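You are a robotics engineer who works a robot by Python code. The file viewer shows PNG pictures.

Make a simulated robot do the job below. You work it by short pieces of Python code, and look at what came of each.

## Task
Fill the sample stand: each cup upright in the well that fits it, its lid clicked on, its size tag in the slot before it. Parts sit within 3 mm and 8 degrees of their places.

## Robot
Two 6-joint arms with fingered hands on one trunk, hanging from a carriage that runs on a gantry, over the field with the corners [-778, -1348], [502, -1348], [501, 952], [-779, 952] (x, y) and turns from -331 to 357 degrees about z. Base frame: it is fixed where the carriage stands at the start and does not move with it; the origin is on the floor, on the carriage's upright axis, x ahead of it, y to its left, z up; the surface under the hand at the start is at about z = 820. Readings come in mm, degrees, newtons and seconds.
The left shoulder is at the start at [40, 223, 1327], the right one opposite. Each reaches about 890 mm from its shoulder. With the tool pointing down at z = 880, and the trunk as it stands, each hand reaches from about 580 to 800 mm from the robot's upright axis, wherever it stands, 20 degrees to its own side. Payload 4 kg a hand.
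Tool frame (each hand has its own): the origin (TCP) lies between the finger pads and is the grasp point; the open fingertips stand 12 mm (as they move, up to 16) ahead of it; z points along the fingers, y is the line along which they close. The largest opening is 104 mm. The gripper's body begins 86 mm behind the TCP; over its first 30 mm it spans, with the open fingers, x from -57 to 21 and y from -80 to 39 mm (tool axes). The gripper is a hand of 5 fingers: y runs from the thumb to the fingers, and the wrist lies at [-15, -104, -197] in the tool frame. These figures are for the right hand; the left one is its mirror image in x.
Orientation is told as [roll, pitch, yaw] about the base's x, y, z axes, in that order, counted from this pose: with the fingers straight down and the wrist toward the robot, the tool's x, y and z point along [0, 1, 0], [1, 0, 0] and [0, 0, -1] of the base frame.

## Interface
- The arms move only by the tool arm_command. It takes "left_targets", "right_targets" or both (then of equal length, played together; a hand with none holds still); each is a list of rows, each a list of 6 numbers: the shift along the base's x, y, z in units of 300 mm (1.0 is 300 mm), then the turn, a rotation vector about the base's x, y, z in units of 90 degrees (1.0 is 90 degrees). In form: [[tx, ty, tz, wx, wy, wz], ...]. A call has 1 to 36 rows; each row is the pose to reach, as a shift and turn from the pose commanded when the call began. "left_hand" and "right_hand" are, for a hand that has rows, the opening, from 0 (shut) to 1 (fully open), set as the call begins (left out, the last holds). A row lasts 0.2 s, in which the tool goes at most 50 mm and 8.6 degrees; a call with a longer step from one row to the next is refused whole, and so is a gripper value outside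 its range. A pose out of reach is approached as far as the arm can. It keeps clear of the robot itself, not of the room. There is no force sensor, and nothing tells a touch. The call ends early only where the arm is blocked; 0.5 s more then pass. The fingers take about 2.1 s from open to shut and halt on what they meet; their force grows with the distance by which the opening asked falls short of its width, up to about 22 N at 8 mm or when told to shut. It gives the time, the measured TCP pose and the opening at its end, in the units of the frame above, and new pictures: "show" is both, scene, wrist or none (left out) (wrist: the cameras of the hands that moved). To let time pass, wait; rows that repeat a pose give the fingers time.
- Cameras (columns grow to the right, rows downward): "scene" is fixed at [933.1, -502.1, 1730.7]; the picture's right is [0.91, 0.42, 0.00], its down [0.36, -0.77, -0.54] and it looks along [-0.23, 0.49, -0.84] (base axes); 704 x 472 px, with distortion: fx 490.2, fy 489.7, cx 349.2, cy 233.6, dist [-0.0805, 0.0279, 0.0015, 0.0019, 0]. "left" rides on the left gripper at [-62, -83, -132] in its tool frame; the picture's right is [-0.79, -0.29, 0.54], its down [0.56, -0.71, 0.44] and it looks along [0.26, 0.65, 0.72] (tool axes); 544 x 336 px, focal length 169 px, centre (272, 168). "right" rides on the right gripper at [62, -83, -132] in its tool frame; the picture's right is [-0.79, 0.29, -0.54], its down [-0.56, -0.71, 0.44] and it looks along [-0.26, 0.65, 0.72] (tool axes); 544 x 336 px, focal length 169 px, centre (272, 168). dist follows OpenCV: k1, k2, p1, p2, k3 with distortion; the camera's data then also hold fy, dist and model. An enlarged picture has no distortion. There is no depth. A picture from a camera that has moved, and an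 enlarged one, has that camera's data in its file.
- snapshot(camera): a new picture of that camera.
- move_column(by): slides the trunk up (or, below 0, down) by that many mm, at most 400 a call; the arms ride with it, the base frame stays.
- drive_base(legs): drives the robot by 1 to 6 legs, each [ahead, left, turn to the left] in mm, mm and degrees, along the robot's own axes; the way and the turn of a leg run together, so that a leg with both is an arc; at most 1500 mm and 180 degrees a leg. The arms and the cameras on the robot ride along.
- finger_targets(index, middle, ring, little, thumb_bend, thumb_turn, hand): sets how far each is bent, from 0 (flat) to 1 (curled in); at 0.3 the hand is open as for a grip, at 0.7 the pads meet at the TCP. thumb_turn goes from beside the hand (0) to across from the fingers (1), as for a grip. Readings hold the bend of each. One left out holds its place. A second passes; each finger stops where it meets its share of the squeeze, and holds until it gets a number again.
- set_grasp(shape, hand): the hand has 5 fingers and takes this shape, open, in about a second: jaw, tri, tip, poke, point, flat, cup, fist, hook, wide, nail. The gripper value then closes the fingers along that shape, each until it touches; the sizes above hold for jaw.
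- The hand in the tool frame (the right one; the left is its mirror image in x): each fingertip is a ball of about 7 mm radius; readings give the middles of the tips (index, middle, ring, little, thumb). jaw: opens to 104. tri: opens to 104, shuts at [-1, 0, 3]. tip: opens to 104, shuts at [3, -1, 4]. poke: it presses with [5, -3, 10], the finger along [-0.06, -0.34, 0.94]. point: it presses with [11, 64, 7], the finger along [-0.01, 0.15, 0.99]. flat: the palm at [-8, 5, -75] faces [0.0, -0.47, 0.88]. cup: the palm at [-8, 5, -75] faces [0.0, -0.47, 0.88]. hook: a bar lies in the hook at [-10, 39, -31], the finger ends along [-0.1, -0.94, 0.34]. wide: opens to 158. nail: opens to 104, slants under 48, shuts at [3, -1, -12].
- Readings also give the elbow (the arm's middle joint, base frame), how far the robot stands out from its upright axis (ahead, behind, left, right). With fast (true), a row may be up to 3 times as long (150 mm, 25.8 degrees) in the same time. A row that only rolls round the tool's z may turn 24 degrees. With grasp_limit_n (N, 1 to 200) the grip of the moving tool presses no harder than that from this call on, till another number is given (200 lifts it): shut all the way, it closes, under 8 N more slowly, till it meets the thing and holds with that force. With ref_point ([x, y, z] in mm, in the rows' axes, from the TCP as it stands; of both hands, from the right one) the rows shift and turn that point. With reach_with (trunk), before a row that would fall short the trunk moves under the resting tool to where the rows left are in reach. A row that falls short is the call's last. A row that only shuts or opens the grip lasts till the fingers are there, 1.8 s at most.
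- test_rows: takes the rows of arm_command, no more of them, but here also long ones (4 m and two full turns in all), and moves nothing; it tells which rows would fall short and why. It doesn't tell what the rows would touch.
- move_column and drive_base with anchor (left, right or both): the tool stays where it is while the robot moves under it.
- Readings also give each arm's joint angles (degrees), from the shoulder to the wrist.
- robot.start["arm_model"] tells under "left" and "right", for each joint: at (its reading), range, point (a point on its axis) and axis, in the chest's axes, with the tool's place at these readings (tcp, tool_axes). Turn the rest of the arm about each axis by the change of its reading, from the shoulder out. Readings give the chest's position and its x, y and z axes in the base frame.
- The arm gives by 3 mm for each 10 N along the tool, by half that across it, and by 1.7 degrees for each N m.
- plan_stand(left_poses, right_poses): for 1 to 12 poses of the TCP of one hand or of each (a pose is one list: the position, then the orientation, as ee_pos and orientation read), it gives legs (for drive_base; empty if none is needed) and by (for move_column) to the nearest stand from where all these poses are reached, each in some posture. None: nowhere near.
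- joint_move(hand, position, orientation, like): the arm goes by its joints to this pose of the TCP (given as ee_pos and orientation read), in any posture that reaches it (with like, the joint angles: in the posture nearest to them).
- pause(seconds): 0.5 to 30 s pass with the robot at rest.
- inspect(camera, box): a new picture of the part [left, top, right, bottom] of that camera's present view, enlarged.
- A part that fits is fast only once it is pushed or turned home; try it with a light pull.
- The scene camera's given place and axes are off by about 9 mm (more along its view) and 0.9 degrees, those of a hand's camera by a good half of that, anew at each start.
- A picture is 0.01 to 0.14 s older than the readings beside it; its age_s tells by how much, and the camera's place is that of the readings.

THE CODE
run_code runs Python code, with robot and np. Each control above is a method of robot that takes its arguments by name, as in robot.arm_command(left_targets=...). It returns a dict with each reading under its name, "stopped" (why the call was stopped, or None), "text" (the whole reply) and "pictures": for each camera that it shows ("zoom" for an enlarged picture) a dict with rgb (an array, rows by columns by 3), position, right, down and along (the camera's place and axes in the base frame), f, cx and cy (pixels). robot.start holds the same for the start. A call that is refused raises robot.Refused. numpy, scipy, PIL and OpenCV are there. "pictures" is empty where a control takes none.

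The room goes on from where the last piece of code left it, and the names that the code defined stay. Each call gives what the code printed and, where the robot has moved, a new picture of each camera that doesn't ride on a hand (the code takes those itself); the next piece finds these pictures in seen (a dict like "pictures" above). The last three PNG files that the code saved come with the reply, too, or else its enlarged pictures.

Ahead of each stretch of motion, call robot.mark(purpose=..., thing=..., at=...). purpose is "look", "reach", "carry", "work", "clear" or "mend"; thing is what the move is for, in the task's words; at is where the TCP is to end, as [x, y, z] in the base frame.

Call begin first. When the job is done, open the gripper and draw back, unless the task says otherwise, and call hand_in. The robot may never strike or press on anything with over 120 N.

Request:
begin()

```text
The code runs in /workdir/runs/start0.
clock: 0.0
left_ee_pos: [614.3, 192.3, 1100.2]
left_orientation: [-0.1, 0.0, 0.0]
left_opening: 103.6
left_shape: jaw
left_bend: [0.3, 0.3, 0.3, 0.3, 0.3, 0.98]
left_fingertips: [[-11.1, 58.4, 3.4], [10.4, 58.6, 4.5], [31.5, 58.8, -0.3], [55.5, 55.1, -17.7], [0.1, -58.7, 2.6]]
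left_joint angles: [40.4, -13.6, 0.0, 96.9, -13.8, -100.1, -1.6]
left_elbow: [280.1, 142.7, 1092.7]
right_ee_pos: [537.2, -271.6, 1073.0]
right_orientation: [0.0, -0.1, 0.0]
right_opening: 103.6
right_shape: jaw
right_bend: [0.3, 0.3, 0.3, 0.3, 0.3, 0.98]
right_fingertips: [[11.1, 57.8, 2.3], [-9.7, 59.2, 4.3], [-31.0, 59.4, 0.7], [-55.0, 55.3, -18.5], [-0.4, -58.4, 2.7]]
right_joint angles: [28.0, 0.2, 0.0, 116.1, 0.2, -107.1, 0.1]
right_elbow: [225.9, -222.1, 1037.3]
trunk travel left (down, up): [-500.0, 300.0]
robot x, y, heading: [1.0, -1.0, -0.2]
stands out: [691.0, 94.0, 290.0, 334.0]
chest position: [-0.4, 0.4, 1326.0]
chest axes: [[1.0, 0.0, 0.0], [0.0, 1.0, 0.0], [0.0, 0.0, 1.0]]
at 0 s; pictures: scene
```

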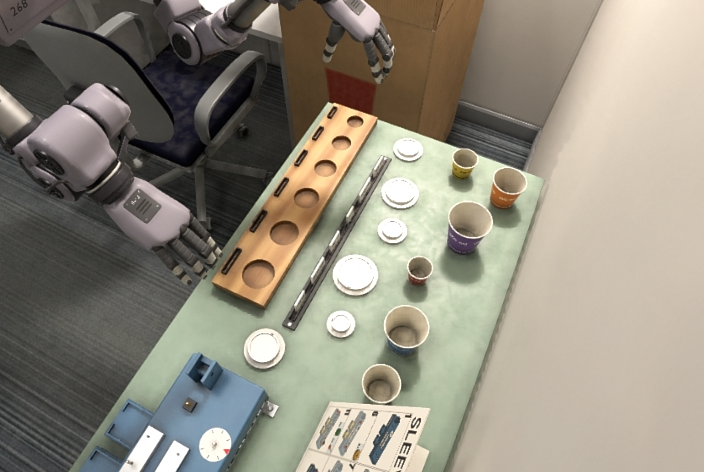

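```python
import numpy as np, cv2
from PIL import Image
print(robot.start.keys())
p=robot.start['pictures']['scene']
print({k:v for k,v in p.items() if k!='rgb'})
print(robot.start['arm_model'])
def save(rgb,name,s=1):
    im=Image.fromarray(rgb)
    if s!=1: im=im.resize((int(im.width*s),int(im.height*s)),Image.LANCZOS)
    im.save(name)
z1=robot.inspect(camera='scene',box=[200,90,400,330])['pictures']['zoom']
z2=robot.inspect(camera='scene',box=[340,120,550,290])['pictures']['zoom']
z3=robot.inspect(camera='scene',box=[230,240,450,420])['pictures']['zoom']
for i,z in enumerate([z1,z2,z3]):
    print(z['rgb'].shape,{k:v for k,v in z.items() if k!='rgb'}); save(z['rgb'],f'z{i}.png')
```

```text
dict_keys(['stopped', 'text', 'clock', 'left_ee_pos', 'left_orientation', 'left_opening', 'left_shape', 'left_bend', 'left_fingertips', 'left_joint angles', 'left_elbow', 'right_ee_pos', 'right_orientation', 'right_opening', 'right_shape', 'right_bend', 'right_fingertips', 'right_joint angles', 'right_elbow', 'trunk travel left (down, up)', 'robot x, y, heading', 'stands out', 'chest position', 'chest axes', 'pictures', 'arm_model'])
{'position': array([ 933.1, -502.1, 1730.7]), 'right': array([0.9062, 0.4228, 0.    ]), 'down': array([ 0.3571, -0.7653, -0.5355]), 'along': array([-0.2264,  0.4853, -0.8445]), 'f': 490.2, 'cx': 349.2, 'cy': 233.6, 'fy': 489.7, 'dist': array([-0.0805,  0.0279,  0.0015,  0.0019,  0.    ]), 'model': 'radial', 'age_s': 0.098}
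{'left': {'at': [40.41, -13.59, 0.0, 96.87, -13.79, -100.08, -1.63], 'range': [[-66.0, 170.0], [-23.0, 147.0], [0.0, 0.0], [2.0, 144.0], [-164.0, 164.0], [-115.0, 115.0], [-172.0, 172.0]], 'point': [[40.0, 152.4, 0.0], [40.0, 223.0, 0.0], [105.1, 198.7, -76.4], [279.9, 142.1, -235.0], [368.9, 137.8, -182.6], [510.4, 206.3, -29.8], [543.5, 206.3, -73.8]], 'axis': [[0.0, -1.0, 0.0], [0.7614, 0.0, 0.6483], [0.0, 0.0, 0.0], [-0.1524, -0.972, 0.1789], [-0.6805, -0.0281, -0.7322], [0.0229, -0.9996, 0.0171], [-0.6019, -0.0001, 0.7985]], 'slides': [False, False, False, False, False, False, False], 'tcp': [614.8, 191.3, -227.1], 'tool_axes': [[-0.0001, 1.0, 0.0], [1.0, 0.0001, 0.0002], [0.0002, 0.0, -1.0]]}, 'right': {'at': [28.01, 0.2, 0.0, 116.14, 0.21, -107.15, 0.09], 'range': [[-66.0, 170.0], [-23.0, 147.0], [0.0, 0.0], [2.0, 144.0], [-164.0, 164.0], [-115.0, 115.0], [-172.0, 172.0]], 'point': [[40.0, -152.3, 0.0], [40.0, -223.0, 0.0], [88.5, -223.4, -91.1], [228.3, -224.2, -289.6], [310.7, -224.1, -227.2], [433.8, -286.4, -56.9], [466.9, -286.4, -100.8]], 'axis': [[0.0, -1.0, 0.0], [-0.8829, 0.0, -0.4696], [0.0, 0.0, 0.0], [-0.0017, -1.0, 0.0031], [0.5857, 0.0016, 0.8106], [0.0013, -1.0, 0.001], [0.6018, 0.0, -0.7986]], 'slides': [False, False, False, False, False, False, False], 'tcp': [538.3, -271.4, -254.1], 'tool_axes': [[0.0, 1.0, 0.0], [1.0, 0.0, 0.0], [0.0, 0.0, -1.0]]}}
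(474, 704, 3) {'position': array([ 933.1, -502.1, 1730.7]), 'right': array([0.9062, 0.4228, 0.    ]), 'down': array([ 0.3571, -0.7653, -0.5355]), 'along': array([-0.2264,  0.4853, -0.8445]), 'f': 952.6, 'cx': 449.7, 'cy': 284.1, 'age_s': 0.098}
(474, 704, 3) {'position': array([ 933.1, -502.1, 1730.7]), 'right': array([0.9062, 0.4228, 0.    ]), 'down': array([ 0.3571, -0.7653, -0.5355]), 'along': array([-0.2264,  0.4853, -0.8445]), 'f': 1343.8, 'cx': 85.1, 'cy': 317.3, 'age_s': 0.098}
(474, 704, 3) {'position': array([ 933.1, -502.1, 1730.7]), 'right': array([0.9062, 0.4228, 0.    ]), 'down': array([ 0.3571, -0.7653, -0.5355]), 'along': array([-0.2264,  0.4853, -0.8445]), 'f': 1268.9, 'cx': 377.0, 'cy': -16.6, 'age_s': 0.098}
at 0 s; pictures: z0.png, z1.png, z2.png
```

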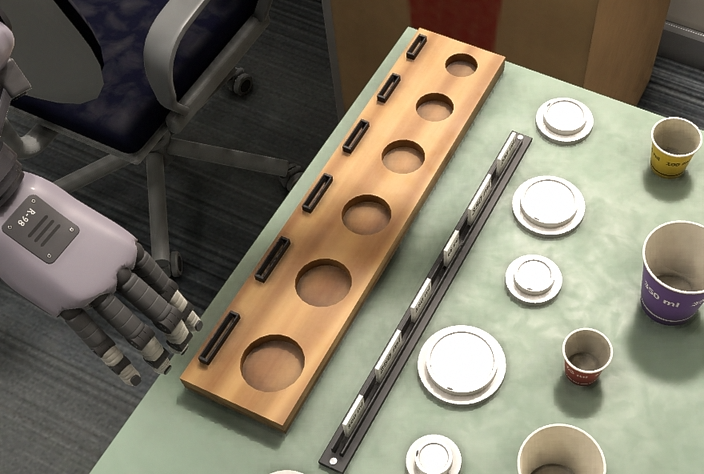

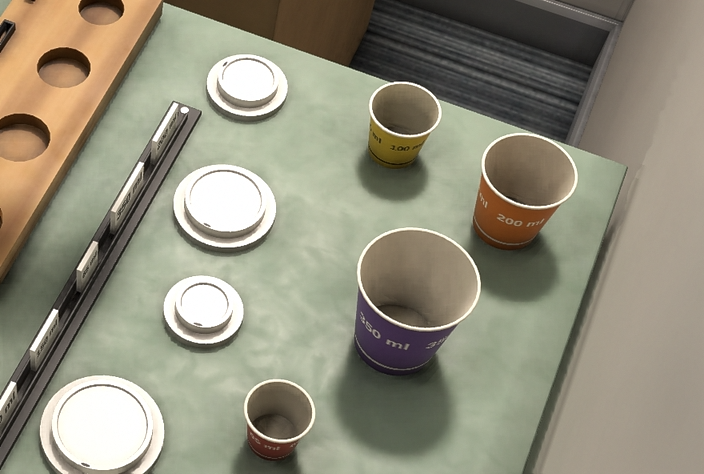

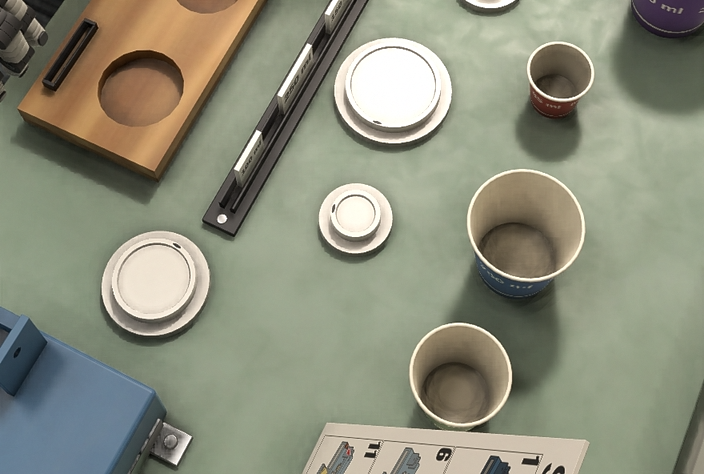

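```python
L0=robot.snapshot(camera='left')['pictures']['left']
R0=robot.snapshot(camera='right')['pictures']['right']
for z in (L0,R0): print({k:v for k,v in z.items() if k!='rgb'})
save(L0['rgb'],'L0.png',2); save(R0['rgb'],'R0.png',2)
z=robot.inspect(camera='scene',box=[320,150,420,260])['pictures']['zoom']; save(z['rgb'],'z0.png')
```

```text
{'position': array([ 532.3,  128.6, 1232.4]), 'right': array([-0.2888, -0.7889, -0.5425]), 'down': array([-0.7061,  0.5582, -0.4357]), 'along': array([ 0.6465,  0.2572, -0.7182]), 'f': 169.0, 'cx': 272.0, 'cy': 168.0, 'age_s': 0.106}
{'position': array([ 455.8, -210. , 1206.2]), 'right': array([ 0.2888, -0.7889,  0.5425]), 'down': array([-0.7056, -0.5584, -0.4363]), 'along': array([ 0.6471, -0.2568, -0.7179]), 'f': 169.0, 'cx': 272.0, 'cy': 168.0, 'age_s': 0.104}
at 0 s; pictures: L0.png, R0.png, z0.png
```

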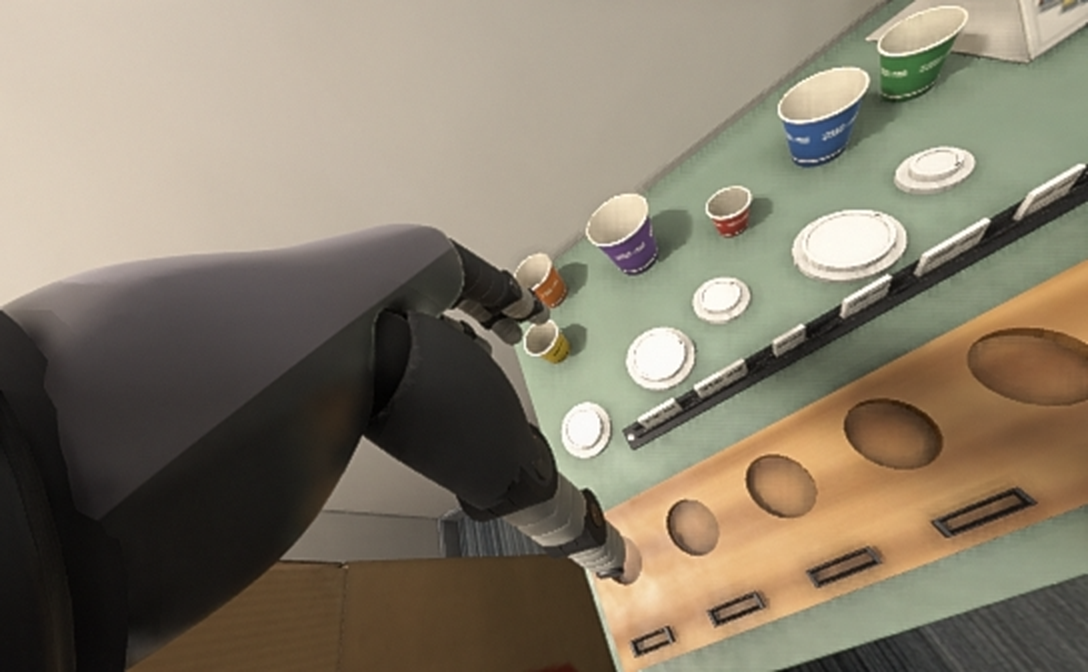

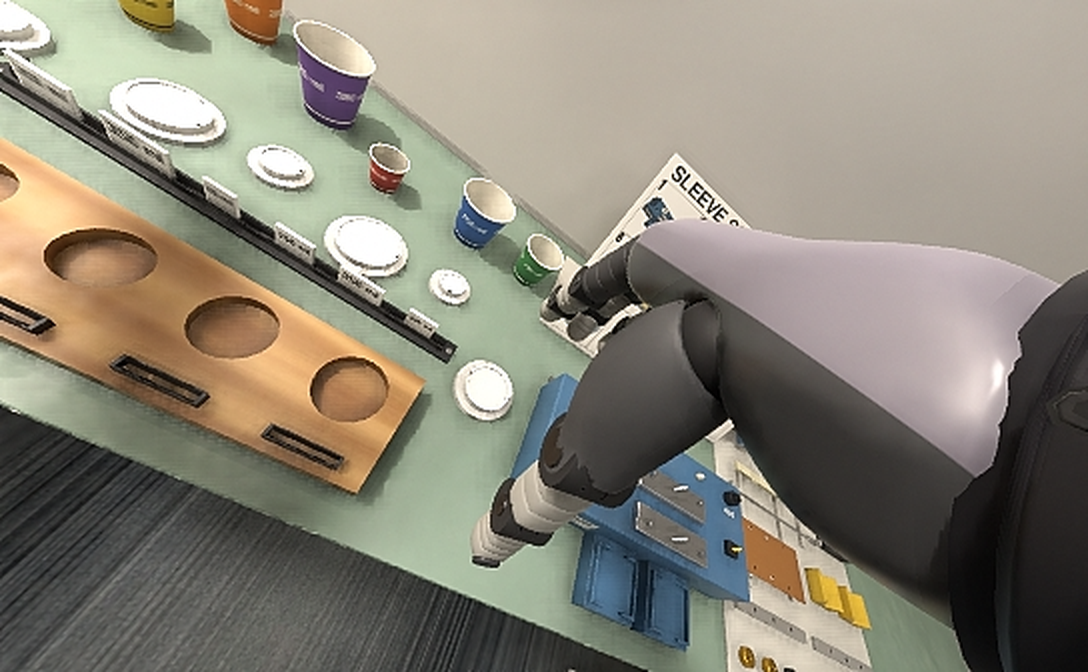

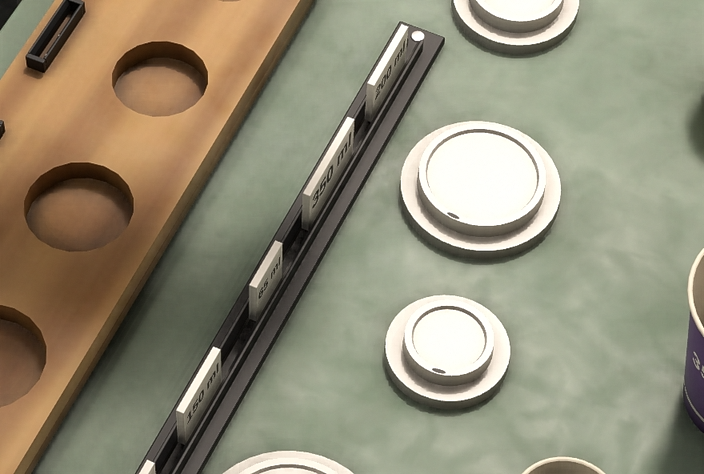

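```python
def mosaic(cam,box,S=4,tile=None):
    # returns an undistorted pinhole picture composed from zoom tiles
    W,H=(704,472) if cam=='scene' else (544,336)
    tw,th=W/S,H/S
    l,t,r,b=box
    nx=int(np.ceil((r-l)/(tw*0.9))); ny=int(np.ceil((b-t)/(th*0.9)))
    xs=np.linspace(l,max(l,r-tw),nx); ys=np.linspace(t,max(t,b-th),ny)
    tiles=[]
    for y in ys:
        for x in xs:
            bx=[int(max(0,x)),int(max(0,y)),int(min(W,x+tw)),int(min(H,y+th))]
            tiles.append(robot.inspect(camera=cam,box=bx)['pictures']['zoom'])
    F=np.median([z['f'] for z in tiles])
    u0=min(-z['cx']/z['f'] for z in tiles); u1=max((z['rgb'].shape[1]-z['cx'])/z['f'] for z in tiles)
    v0=min(-z['cy']/z['f'] for z in tiles); v1=max((z['rgb'].shape[0]-z['cy'])/z['f'] for z in tiles)
    cx,cy=-u0*F,-v0*F
    Wm,Hm=int((u1-u0)*F),int((v1-v0)*F)
    acc=np.zeros((Hm,Wm,3),np.float32); wt=np.zeros((Hm,Wm),np.float32)
    for z in tiles:
        s=F/z['f']; M=np.array([[s,0,cx-s*z['cx']+0.5*(s-1)],[0,s,cy-s*z['cy']+0.5*(s-1)]])
        h,w=z['rgb'].shape[:2]
        ww=np.minimum.outer(np.minimum(np.arange(h)+1,h-np.arange(h)),np.minimum(np.arange(w)+1,w-np.arange(w))).astype(np.float32)
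        ww=np.maximum(ww-2,0.001)
        wi=cv2.warpAffine(ww,M,(Wm,Hm)); acc+=cv2.warpAffine(z['rgb'].astype(np.float32),M,(Wm,Hm),flags=cv2.INTER_CUBIC,borderMode=cv2.BORDER_REPLICATE)*wi[...,None]; wt+=wi
    out=dict(tiles[0]); out.update(rgb=np.clip(acc/np.maximum(wt,1e-6)[...,None],0,255).astype(np.uint8),f=F,cx=cx,cy=cy)
    return out
SM=mosaic('scene',[100,0,560,430],S=5)
print(SM['rgb'].shape,SM['f'],SM['cx'],SM['cy'])
LM=mosaic('left',[230,0,544,336],S=5)
RM=mosaic('right',[0,0,330,290],S=5)
for n,m in (('SM',SM),('LM',LM),('RM',RM)):
    print(m['rgb'].shape,m['f'],m['cx'],m['cy']); save(m['rgb'],n+'.png')
```

```text
(2165, 2324, 3) 2378.5 1265.9977155910906 1181.5700039537846
(2165, 2324, 3) 2378.5 1265.9977155910906 1181.5700039537846
(1676, 1572, 3) 843.3 214.8399928135106 838.5
(1447, 1649, 3) 843.3 1357.5220984549048 838.5
at 0 s; pictures: LM.png, RM.png
```

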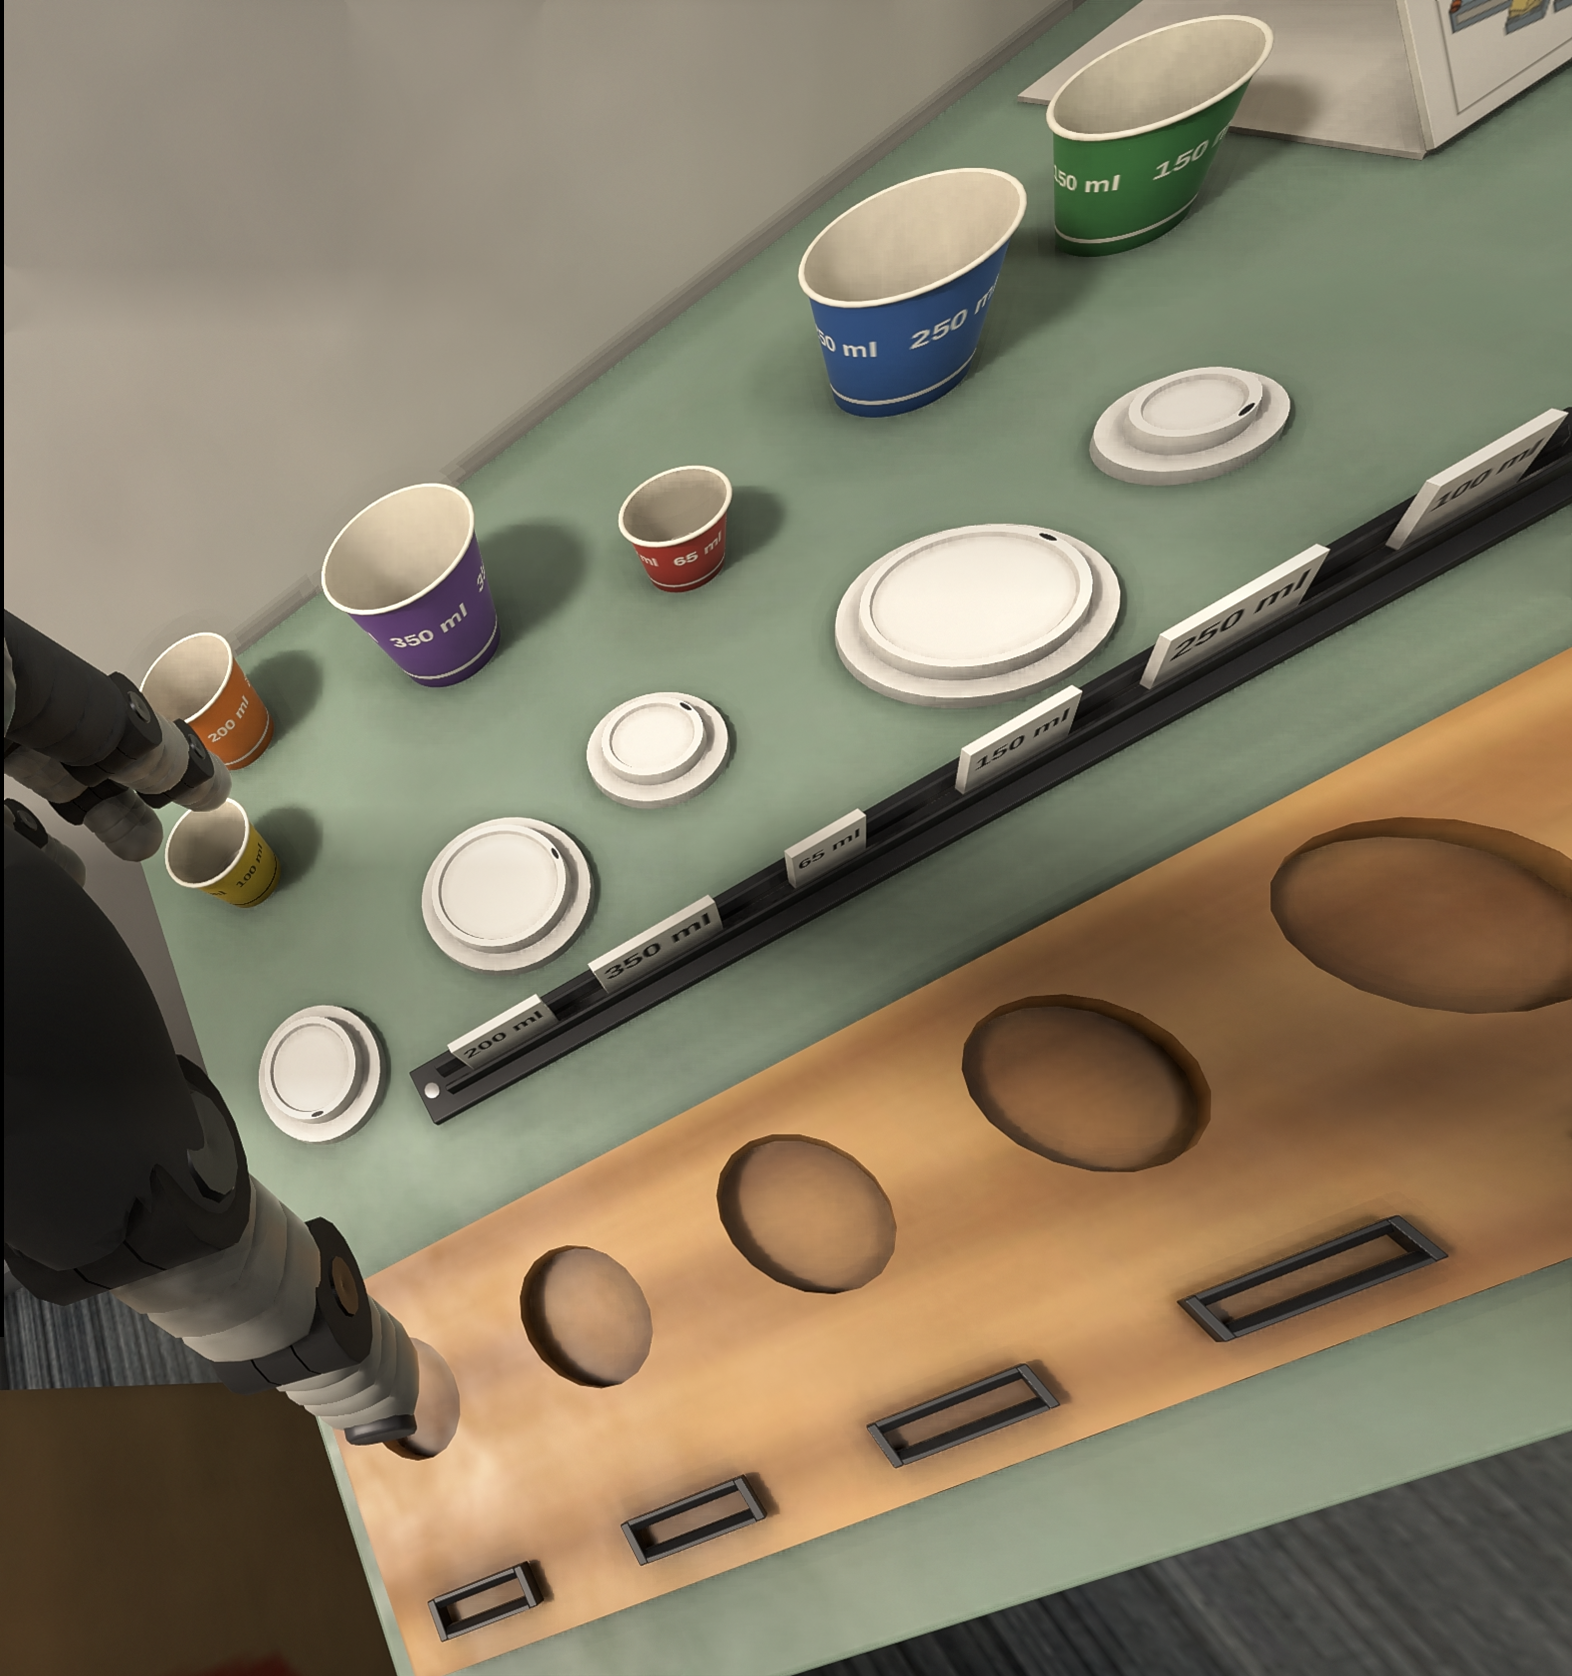

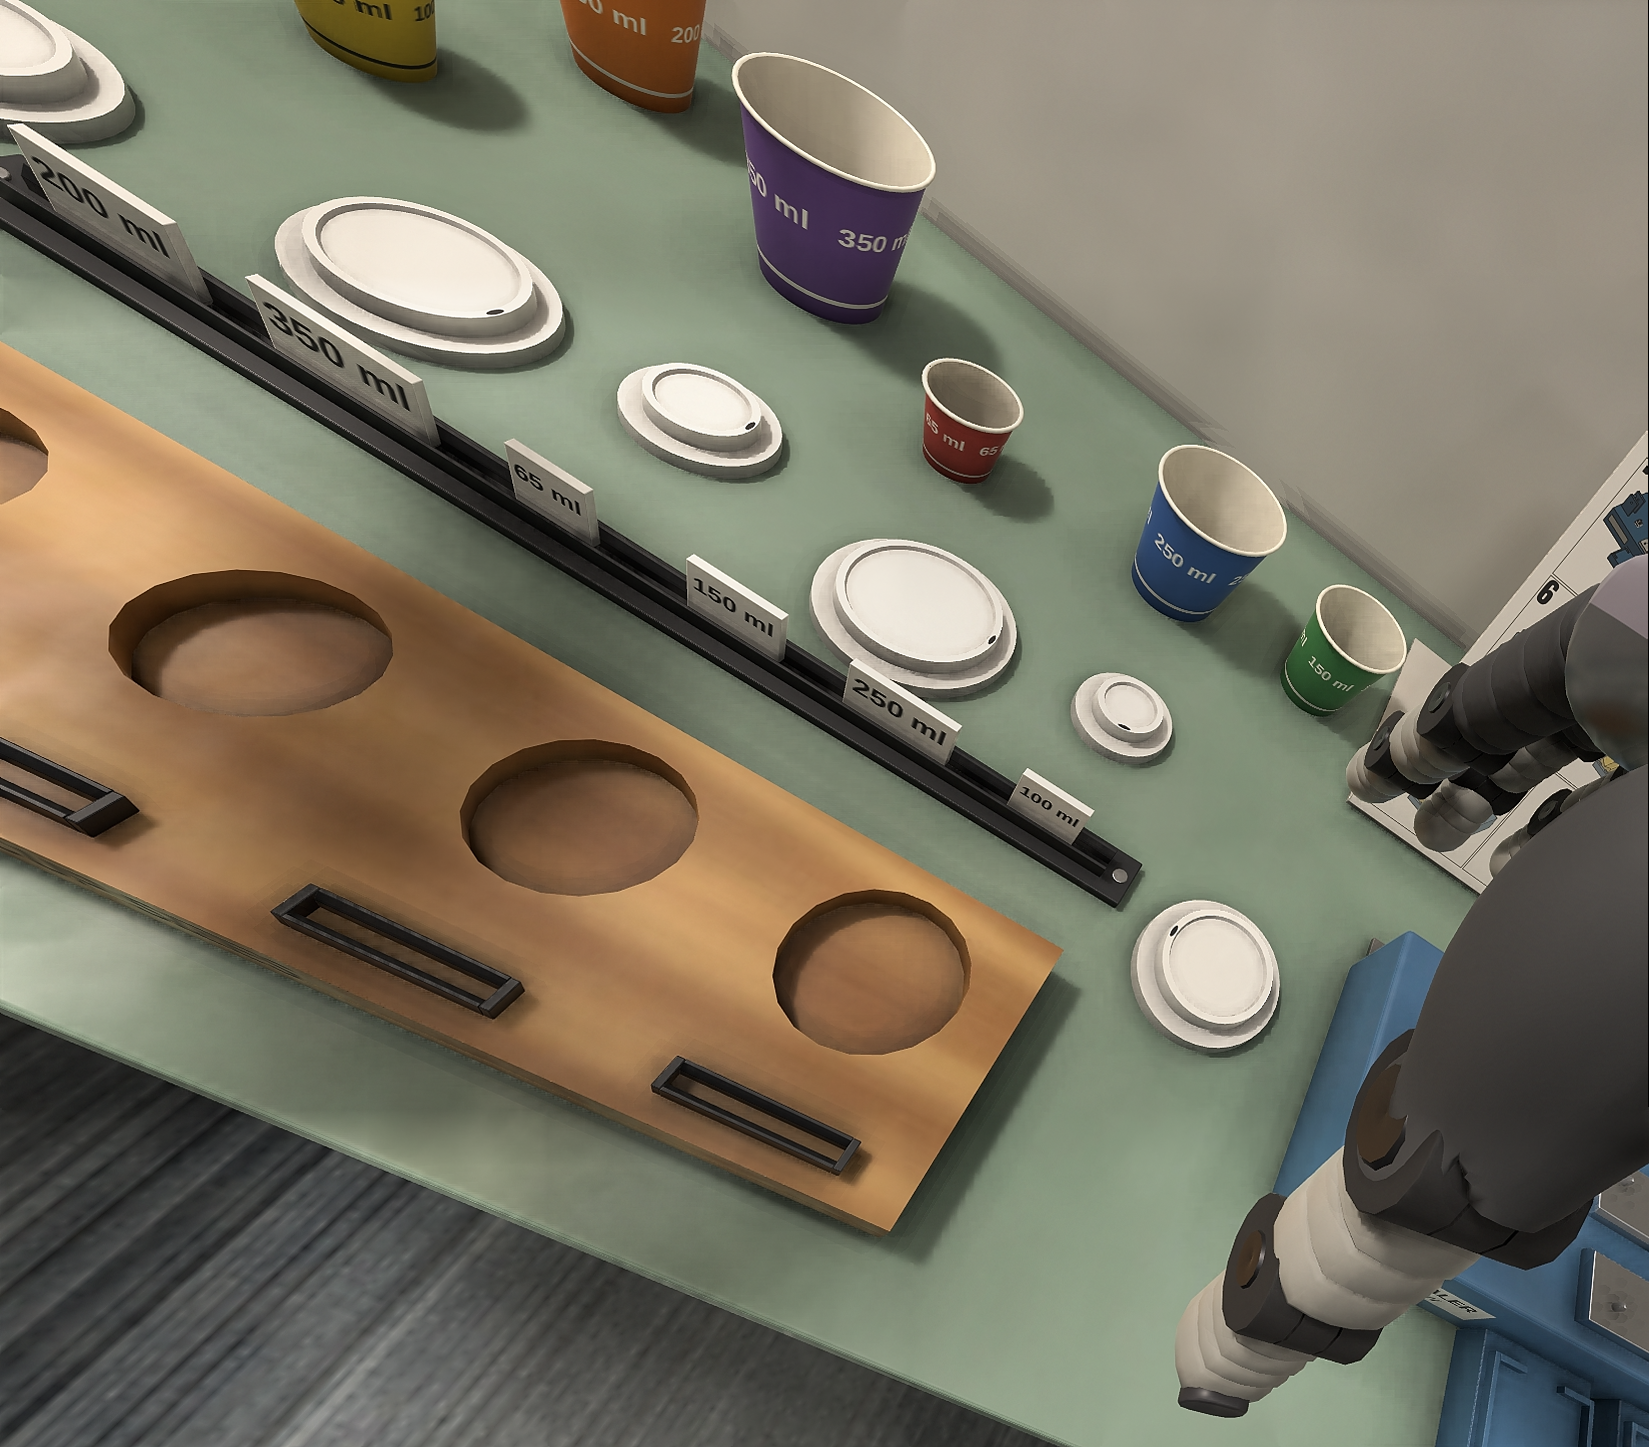

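View /workdir/runs/start0/SM.png

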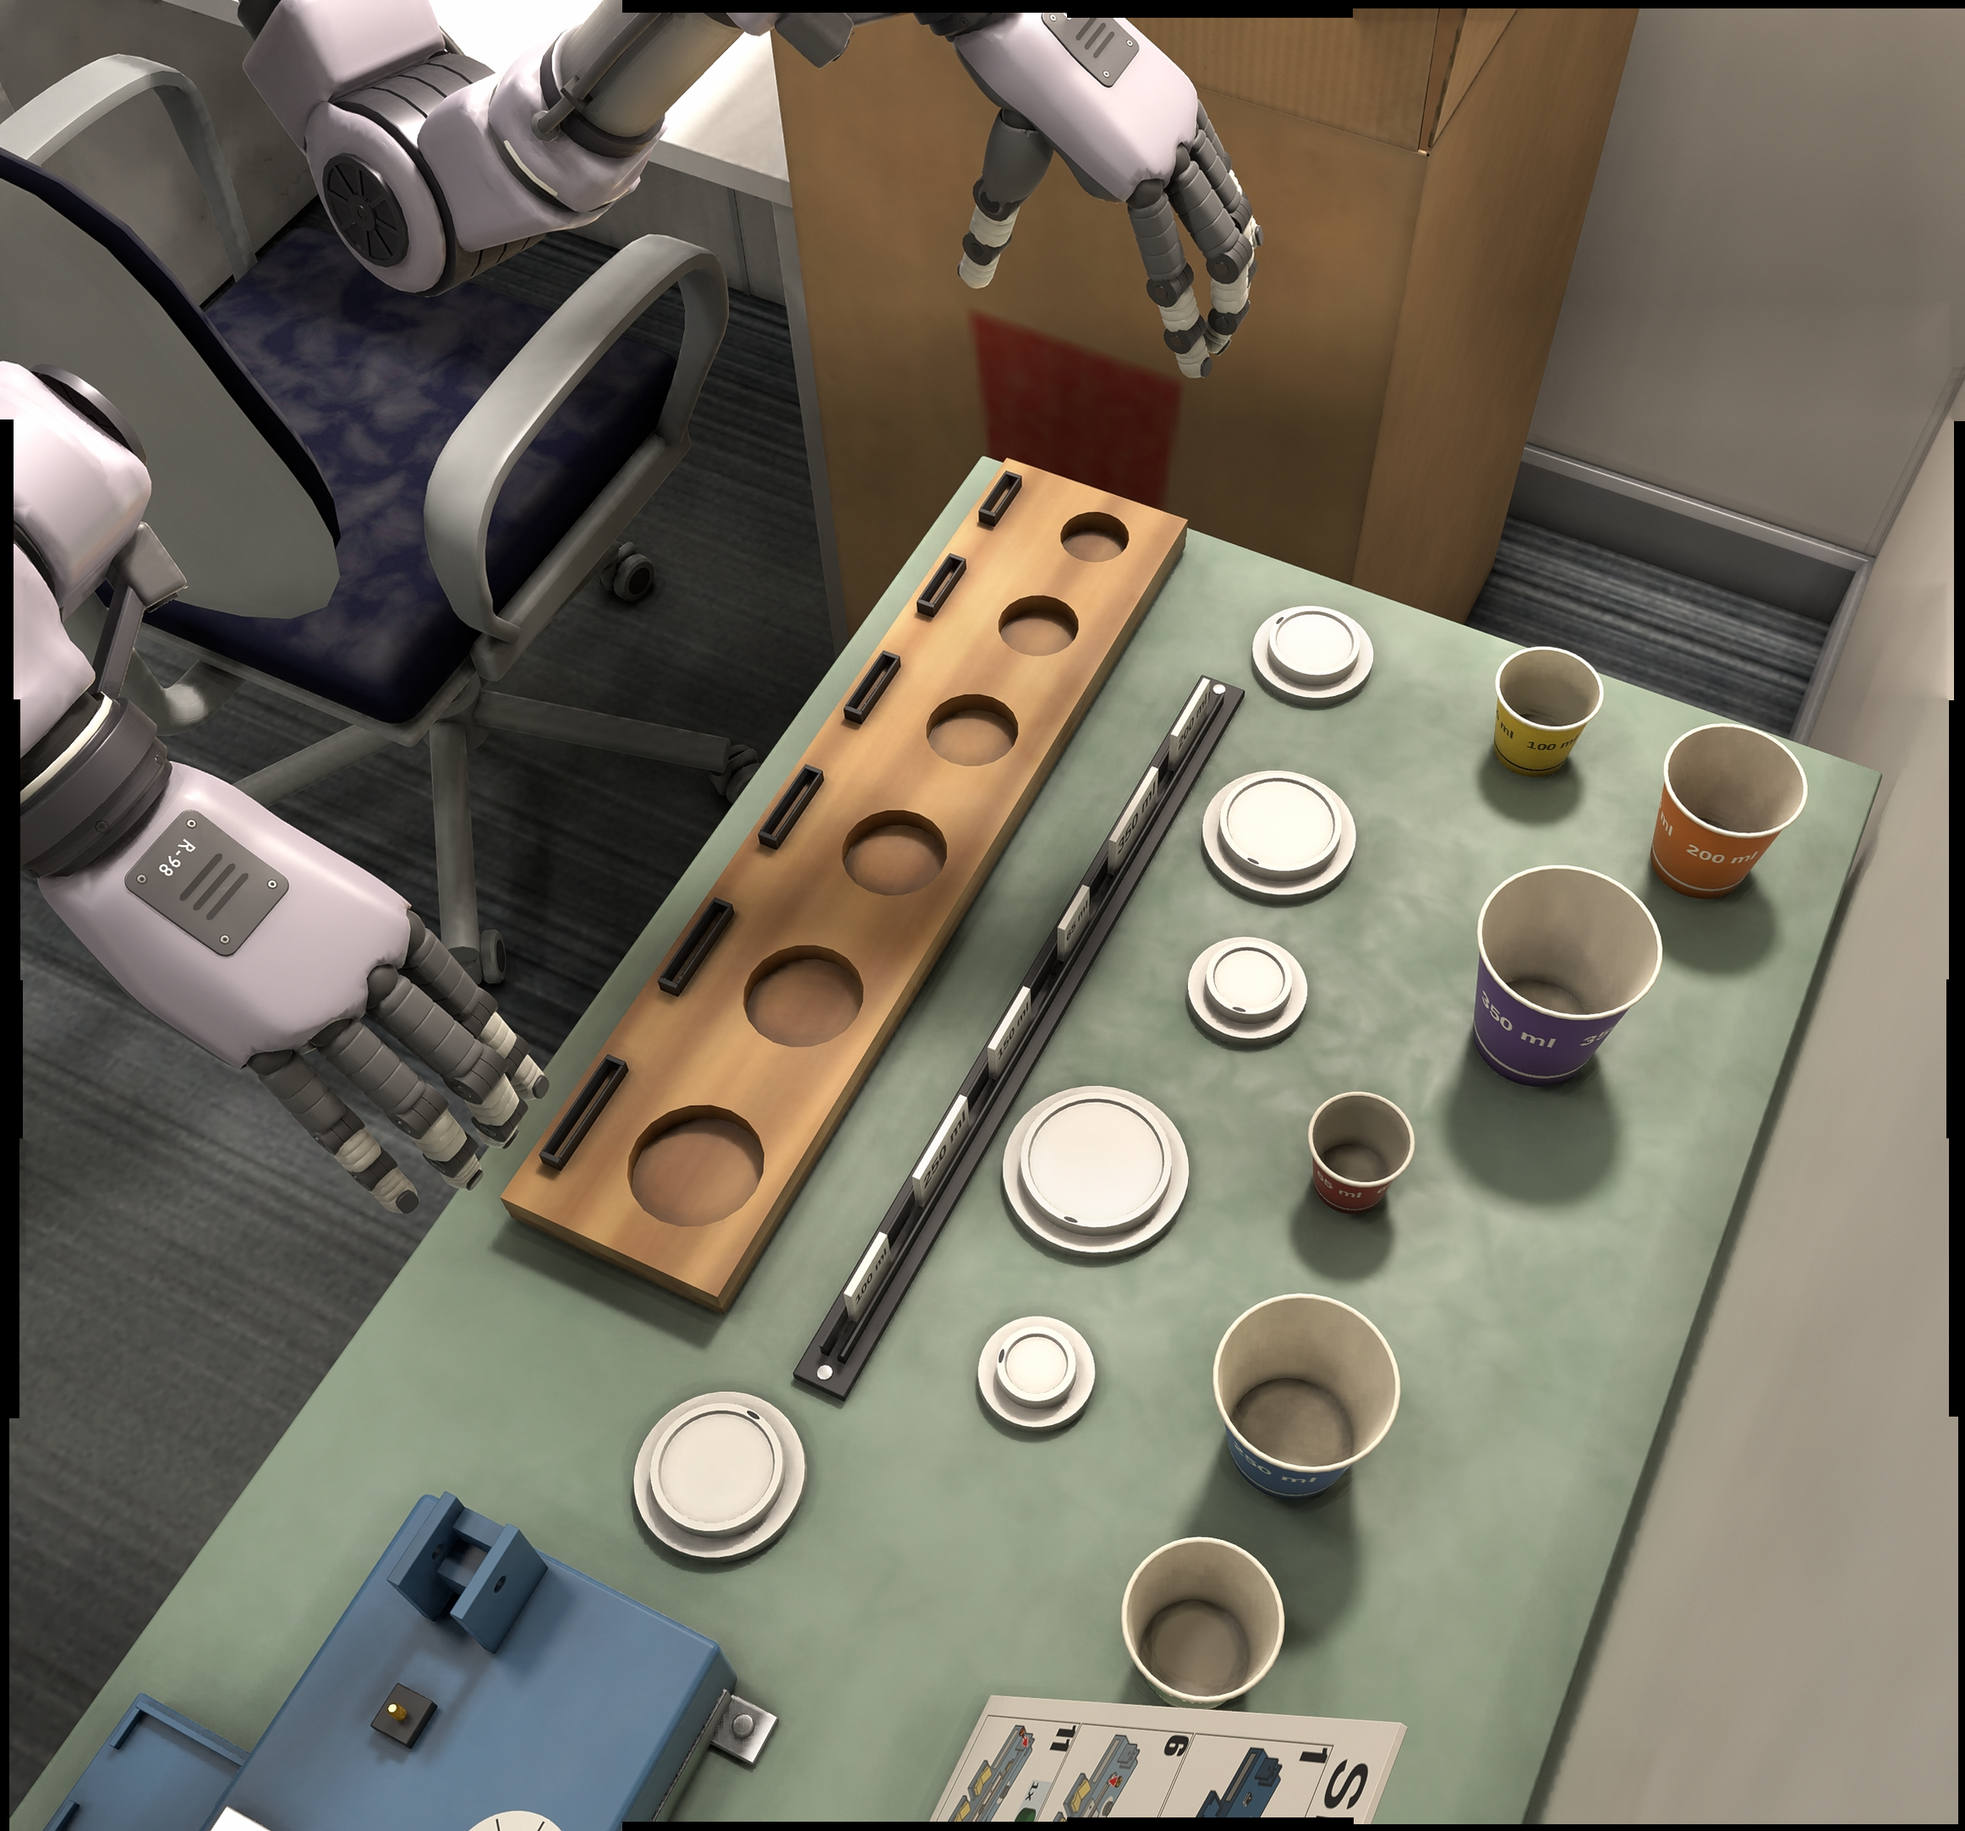

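```python
from scipy.optimize import least_squares
from scipy.spatial.transform import Rotation as Rot
import pickle
pickle.dump(dict(SM=SM,LM=LM,RM=RM),open('m0.pkl','wb'))
def camR(c):
    R=np.array([c['right'],c['down'],c['along']],float)
    U,_,Vt=np.linalg.svd(R); return U@Vt
def adj(c,d):
    # d: 3 pos (camera axes, mm), 3 rot (camera axes, deg)
    R=camR(c); o=dict(c); o['position']=np.array(c['position'])+R.T@d[:3]
    R2=Rot.from_rotvec(np.radians(d[3:6])).as_matrix().T@R
    o['right'],o['down'],o['along']=R2; return o
def proj(c,P):
    q=(np.asarray(P,float)-c['position'])@camR(c).T
    return np.stack([c['cx']+c['f']*q[...,0]/q[...,2],c['cy']+c['f']*q[...,1]/q[...,2]],-1)
def ray(c,uv):
    uv=np.asarray(uv,float)
    d=np.stack([(uv[...,0]-c['cx'])/c['f'],(uv[...,1]-c['cy'])/c['f'],np.ones(uv.shape[:-1])],-1)@camR(c)
    return d/np.linalg.norm(d,axis=-1,keepdims=True)
def onz(c,uv,z):
    d=ray(c,uv); t=(z-c['position'][2])/d[...,2]; return c['position']+d*np.asarray(t)[...,None]
def tri(obs):
    A=np.zeros((3,3));b=np.zeros(3)
    for c,uv in obs:
        d=ray(c,uv);M=np.eye(3)-np.outer(d,d);A+=M;b+=M@c['position']
    return np.linalg.solve(A,b)
k=2324/1988
pts={
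'boltA':dict(S=(1233,697),L=(432,1090)),
'boltB':dict(S=(834,1388),R=(1119,876)),
'h1':dict(S=(1294,628),L=(318,1113)),
'h2':dict(S=(1268,871),L=(555,853),R=(495,312)),
'h3':dict(S=(1253,1020),L=(686,706),R=(749,426)),
'h4':dict(S=(1083,1233),L=(1047,536),R=(992,639)),
'h5':dict(S=(1013,1371),L=(1246,409),R=(1124,726)),
'h6':dict(S=(762,1431),R=(1174,931)),
'sFR':dict(S=(507,1213),R=(890,1231)),
'sBR':dict(S=(727,1313),R=(1062,951)),
't350l':dict(S=(1164,776),L=(594,967),R=(246,277)),
't65l':dict(S=(1095,895),L=(788,852),R=(504,444)),
't150l':dict(S=(1034,998),L=(962,761),R=(685,560)),
't250l':dict(S=(970,1109),L=(1162,642),R=(848,664)),
't100l':dict(S=(890,1248),L=(1431,486),R=(1021,773)),
}
C0=dict(S=SM,L=LM,R=RM)
def uvs(n,key): 
    u=np.array(pts[n][key],float); return u*k if key=='S' else u
names=list(pts)
X0=np.array([tri([(C0[c],uvs(n,c)) for c in pts[n]]) for n in names])
def res(x):
    D=dict(S=x[:6],L=x[6:12],R=x[12:18]); X=x[18:].reshape(-1,3); r=[]
    C={c:adj(C0[c],D[c]) for c in C0}
    for n,P in zip(names,X):
        for c in pts[n]: r+=list((proj(C[c],P)-uvs(n,c))/2)
    r+=list(D['S']/[5,5,8,.5,.5,.5])+list(D['L']/[3,3,3,.3,.3,.3])+list(D['R']/[3,3,3,.3,.3,.3])
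    return np.array(r)
s=least_squares(res,np.r_[np.zeros(18),X0.ravel()])
np.set_printoptions(precision=2,suppress=True,linewidth=160)
print(s.x[:18].reshape(3,6)); print(s.fun[:-18])
for n,P,Q in zip(names,s.x[18:].reshape(-1,3),X0): print(n,P,Q)
D0=s.x[:18].reshape(3,6)
S1,L1,R1=adj(SM,D0[0]),adj(LM,D0[1]),adj(RM,D0[2])
```

```text
[[ 0.74  1.69  8.86 -0.69 -0.42 -0.31]
 [-2.41  1.18 -1.65 -0.1  -0.2   0.01]
 [ 1.86  0.87  1.71 -0.24  0.25  0.27]]
[-0.27  0.16 -0.29 -0.07  0.07 -0.06  0.07  0.1   0.13 -0.1   0.17  0.03 -0.2   0.03 -0.31 -0.25 -0.09  0.17 -0.35  0.11 -0.25  0.24  0.28 -0.22 -0.23 -0.09
 -0.24 -0.07  0.13  0.14 -0.21 -0.24 -0.33 -0.17  0.23  0.46  0.02 -0.02  0.02  0.03 -0.51  0.3  -0.28 -0.44 -0.2   0.16 -0.15 -0.24 -0.31 -0.09 -0.31 -0.09
  0.06  0.1  -0.15  0.46  0.31  1.02  0.53 -0.97  0.85  0.41  0.3  -1.01 -1.25  0.56  0.85 -0.36  0.39  0.16  0.15  0.27  0.47 -0.54  0.1   0.26  0.68  0.4 ]
boltA [679.35 222.84 830.22] [679.84 221.42 850.1 ]
boltB [ 678.53 -238.96  835.75] [ 676.4  -230.71  841.19]
h1 [693.58 278.26 839.61] [694.42 276.29 857.52]
h2 [746.92 111.16 842.03] [744.61 114.78 849.89]
h3 [776.08  21.52 843.21] [773.26  25.97 850.7 ]
h4 [ 749.86 -123.1   845.04] [ 746.7  -117.18  852.54]
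h5 [ 750.89 -199.48  845.41] [ 747.64 -192.79  852.61]
h6 [ 662.39 -273.91  846.71] [ 660.08 -265.66  852.86]
sFR [ 502.28 -235.55  856.38] [ 501.75 -228.16  869.75]
sBR [ 621.41 -233.84  853.88] [ 619.21 -225.89  860.95]
t350l [677.88 127.91 866.41] [676.06 131.06 875.01]
t65l [678.14  41.85 866.63] [675.85  45.88 875.58]
t150l [677.5  -25.73 864.4 ] [674.84 -20.8  873.36]
t250l [677.6  -95.52 865.92] [674.84 -89.91 874.4 ]
t100l [ 677.71 -177.07  867.26] [ 674.87 -170.42  875.23]
at 0 s; pictures: none, as the robot has not moved
```

```python
groups=[['boltA','boltB'],['h1','h2','h3','h4','h5','h6'],['sFR','sBR'],['t350l','t65l','t150l','t250l','t100l']]
def res2(x):
    r=list(res(x)); X=x[18:].reshape(-1,3)
    for g in groups:
        z=np.array([X[names.index(n),2] for n in g]); r+=list((z-z.mean())/0.5)
    return np.array(r)
s=least_squares(res2,s.x)
print(s.x[:18].reshape(3,6)); print(s.fun[-15:], s.cost)
for n,P in zip(names,s.x[18:].reshape(-1,3)): print(n,P)
D0=s.x[:18].reshape(3,6)
S1,L1,R1=adj(SM,D0[0]),adj(LM,D0[1]),adj(RM,D0[2])
st=robot.start
def toolR(o):
    B=np.array([[0,1,0],[1,0,0],[0,0,-1]],float).T
    return Rot.from_euler('xyz',o,degrees=True).as_matrix()@B
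def draw(c,items,name,box=None,s=1):
    im=c['rgb']
    if box is None: box=[0,0,im.shape[1],im.shape[0]]
    l,t,r,b=[int(v) for v in box]; l=max(l,0);t=max(t,0)
    im=cv2.resize(im[t:b,l:r],None,fx=s,fy=s,interpolation=cv2.INTER_CUBIC).copy()
    for P in items:
        uv=(proj(c,np.atleast_2d(P))-[l,t]+0.5)*s-0.5
        for u in uv:
            if np.all(np.abs(u)<1e4): cv2.circle(im,(int(round(u[0]*16)),int(round(u[1]*16))),24 if len(uv)<8 else 10,(255,0,0),-1,cv2.LINE_AA,4)
    if name: save(im,name)
    return im
def sph(c,P,r,n=24):
    d=P-c['position']; d/=np.linalg.norm(d); a=np.cross(d,[0.1,0.2,1]);a/=np.linalg.norm(a);b=np.cross(d,a)
    t=np.linspace(0,2*np.pi,n,endpoint=False); return P+r*(np.outer(np.cos(t),a)+np.outer(np.sin(t),b))
tips={h:np.array(st[h+'_ee_pos'])+np.array(st[h+'_fingertips'])@toolR(st[h+'_orientation']).T for h in ('left','right')}
a=draw(S1,[sph(S1,P,7) for P in tips['left']],None,[1080,150,1560,500],2)
b=draw(S1,[sph(S1,P,7) for P in tips['right']],None,[300,1130,780,1480],2)
save(np.vstack([a,b]),'a.png')
a=draw(L1,[sph(L1,P,7) for P in tips['left']],None,[0,600,600,1550],1)
b=draw(R1,[sph(R1,P,7) for P in tips['right']],None,[1049,497,1649,1447],1)
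save(np.hstack([a,b]),'b.png')
```

```text
[[ 0.84  3.16  8.67 -0.52 -0.41 -0.6 ]
 [-2.1   0.82 -1.35 -0.1  -0.31  0.08]
 [ 1.34  0.64  0.78 -0.19  0.23  0.38]]
[-0.11  0.11 -0.17 -0.36 -0.13  0.25  0.25  0.17  0.16 -0.16  0.67  0.52 -0.89 -0.39  0.08] 15.900104230780265
boltA [678.59 222.23 834.66]
boltB [ 679.04 -237.6   834.77]
h1 [692.51 276.75 845.08]
h2 [746.14 111.45 844.99]
h3 [775.62  22.52 845.1 ]
h4 [ 749.98 -121.8   845.29]
h5 [ 751.2  -198.23  845.29]
h6 [ 662.97 -272.67  845.25]
sFR [ 502.19 -234.46  853.84]
sBR [ 621.76 -232.74  853.67]
t350l [677.57 128.93 867.53]
t65l [677.96  42.99 867.45]
t150l [677.22 -24.7  866.75]
t250l [677.63 -94.24 866.99]
t100l [ 678.   -175.89  867.23]
at 0 s; pictures: a.png, b.png
```

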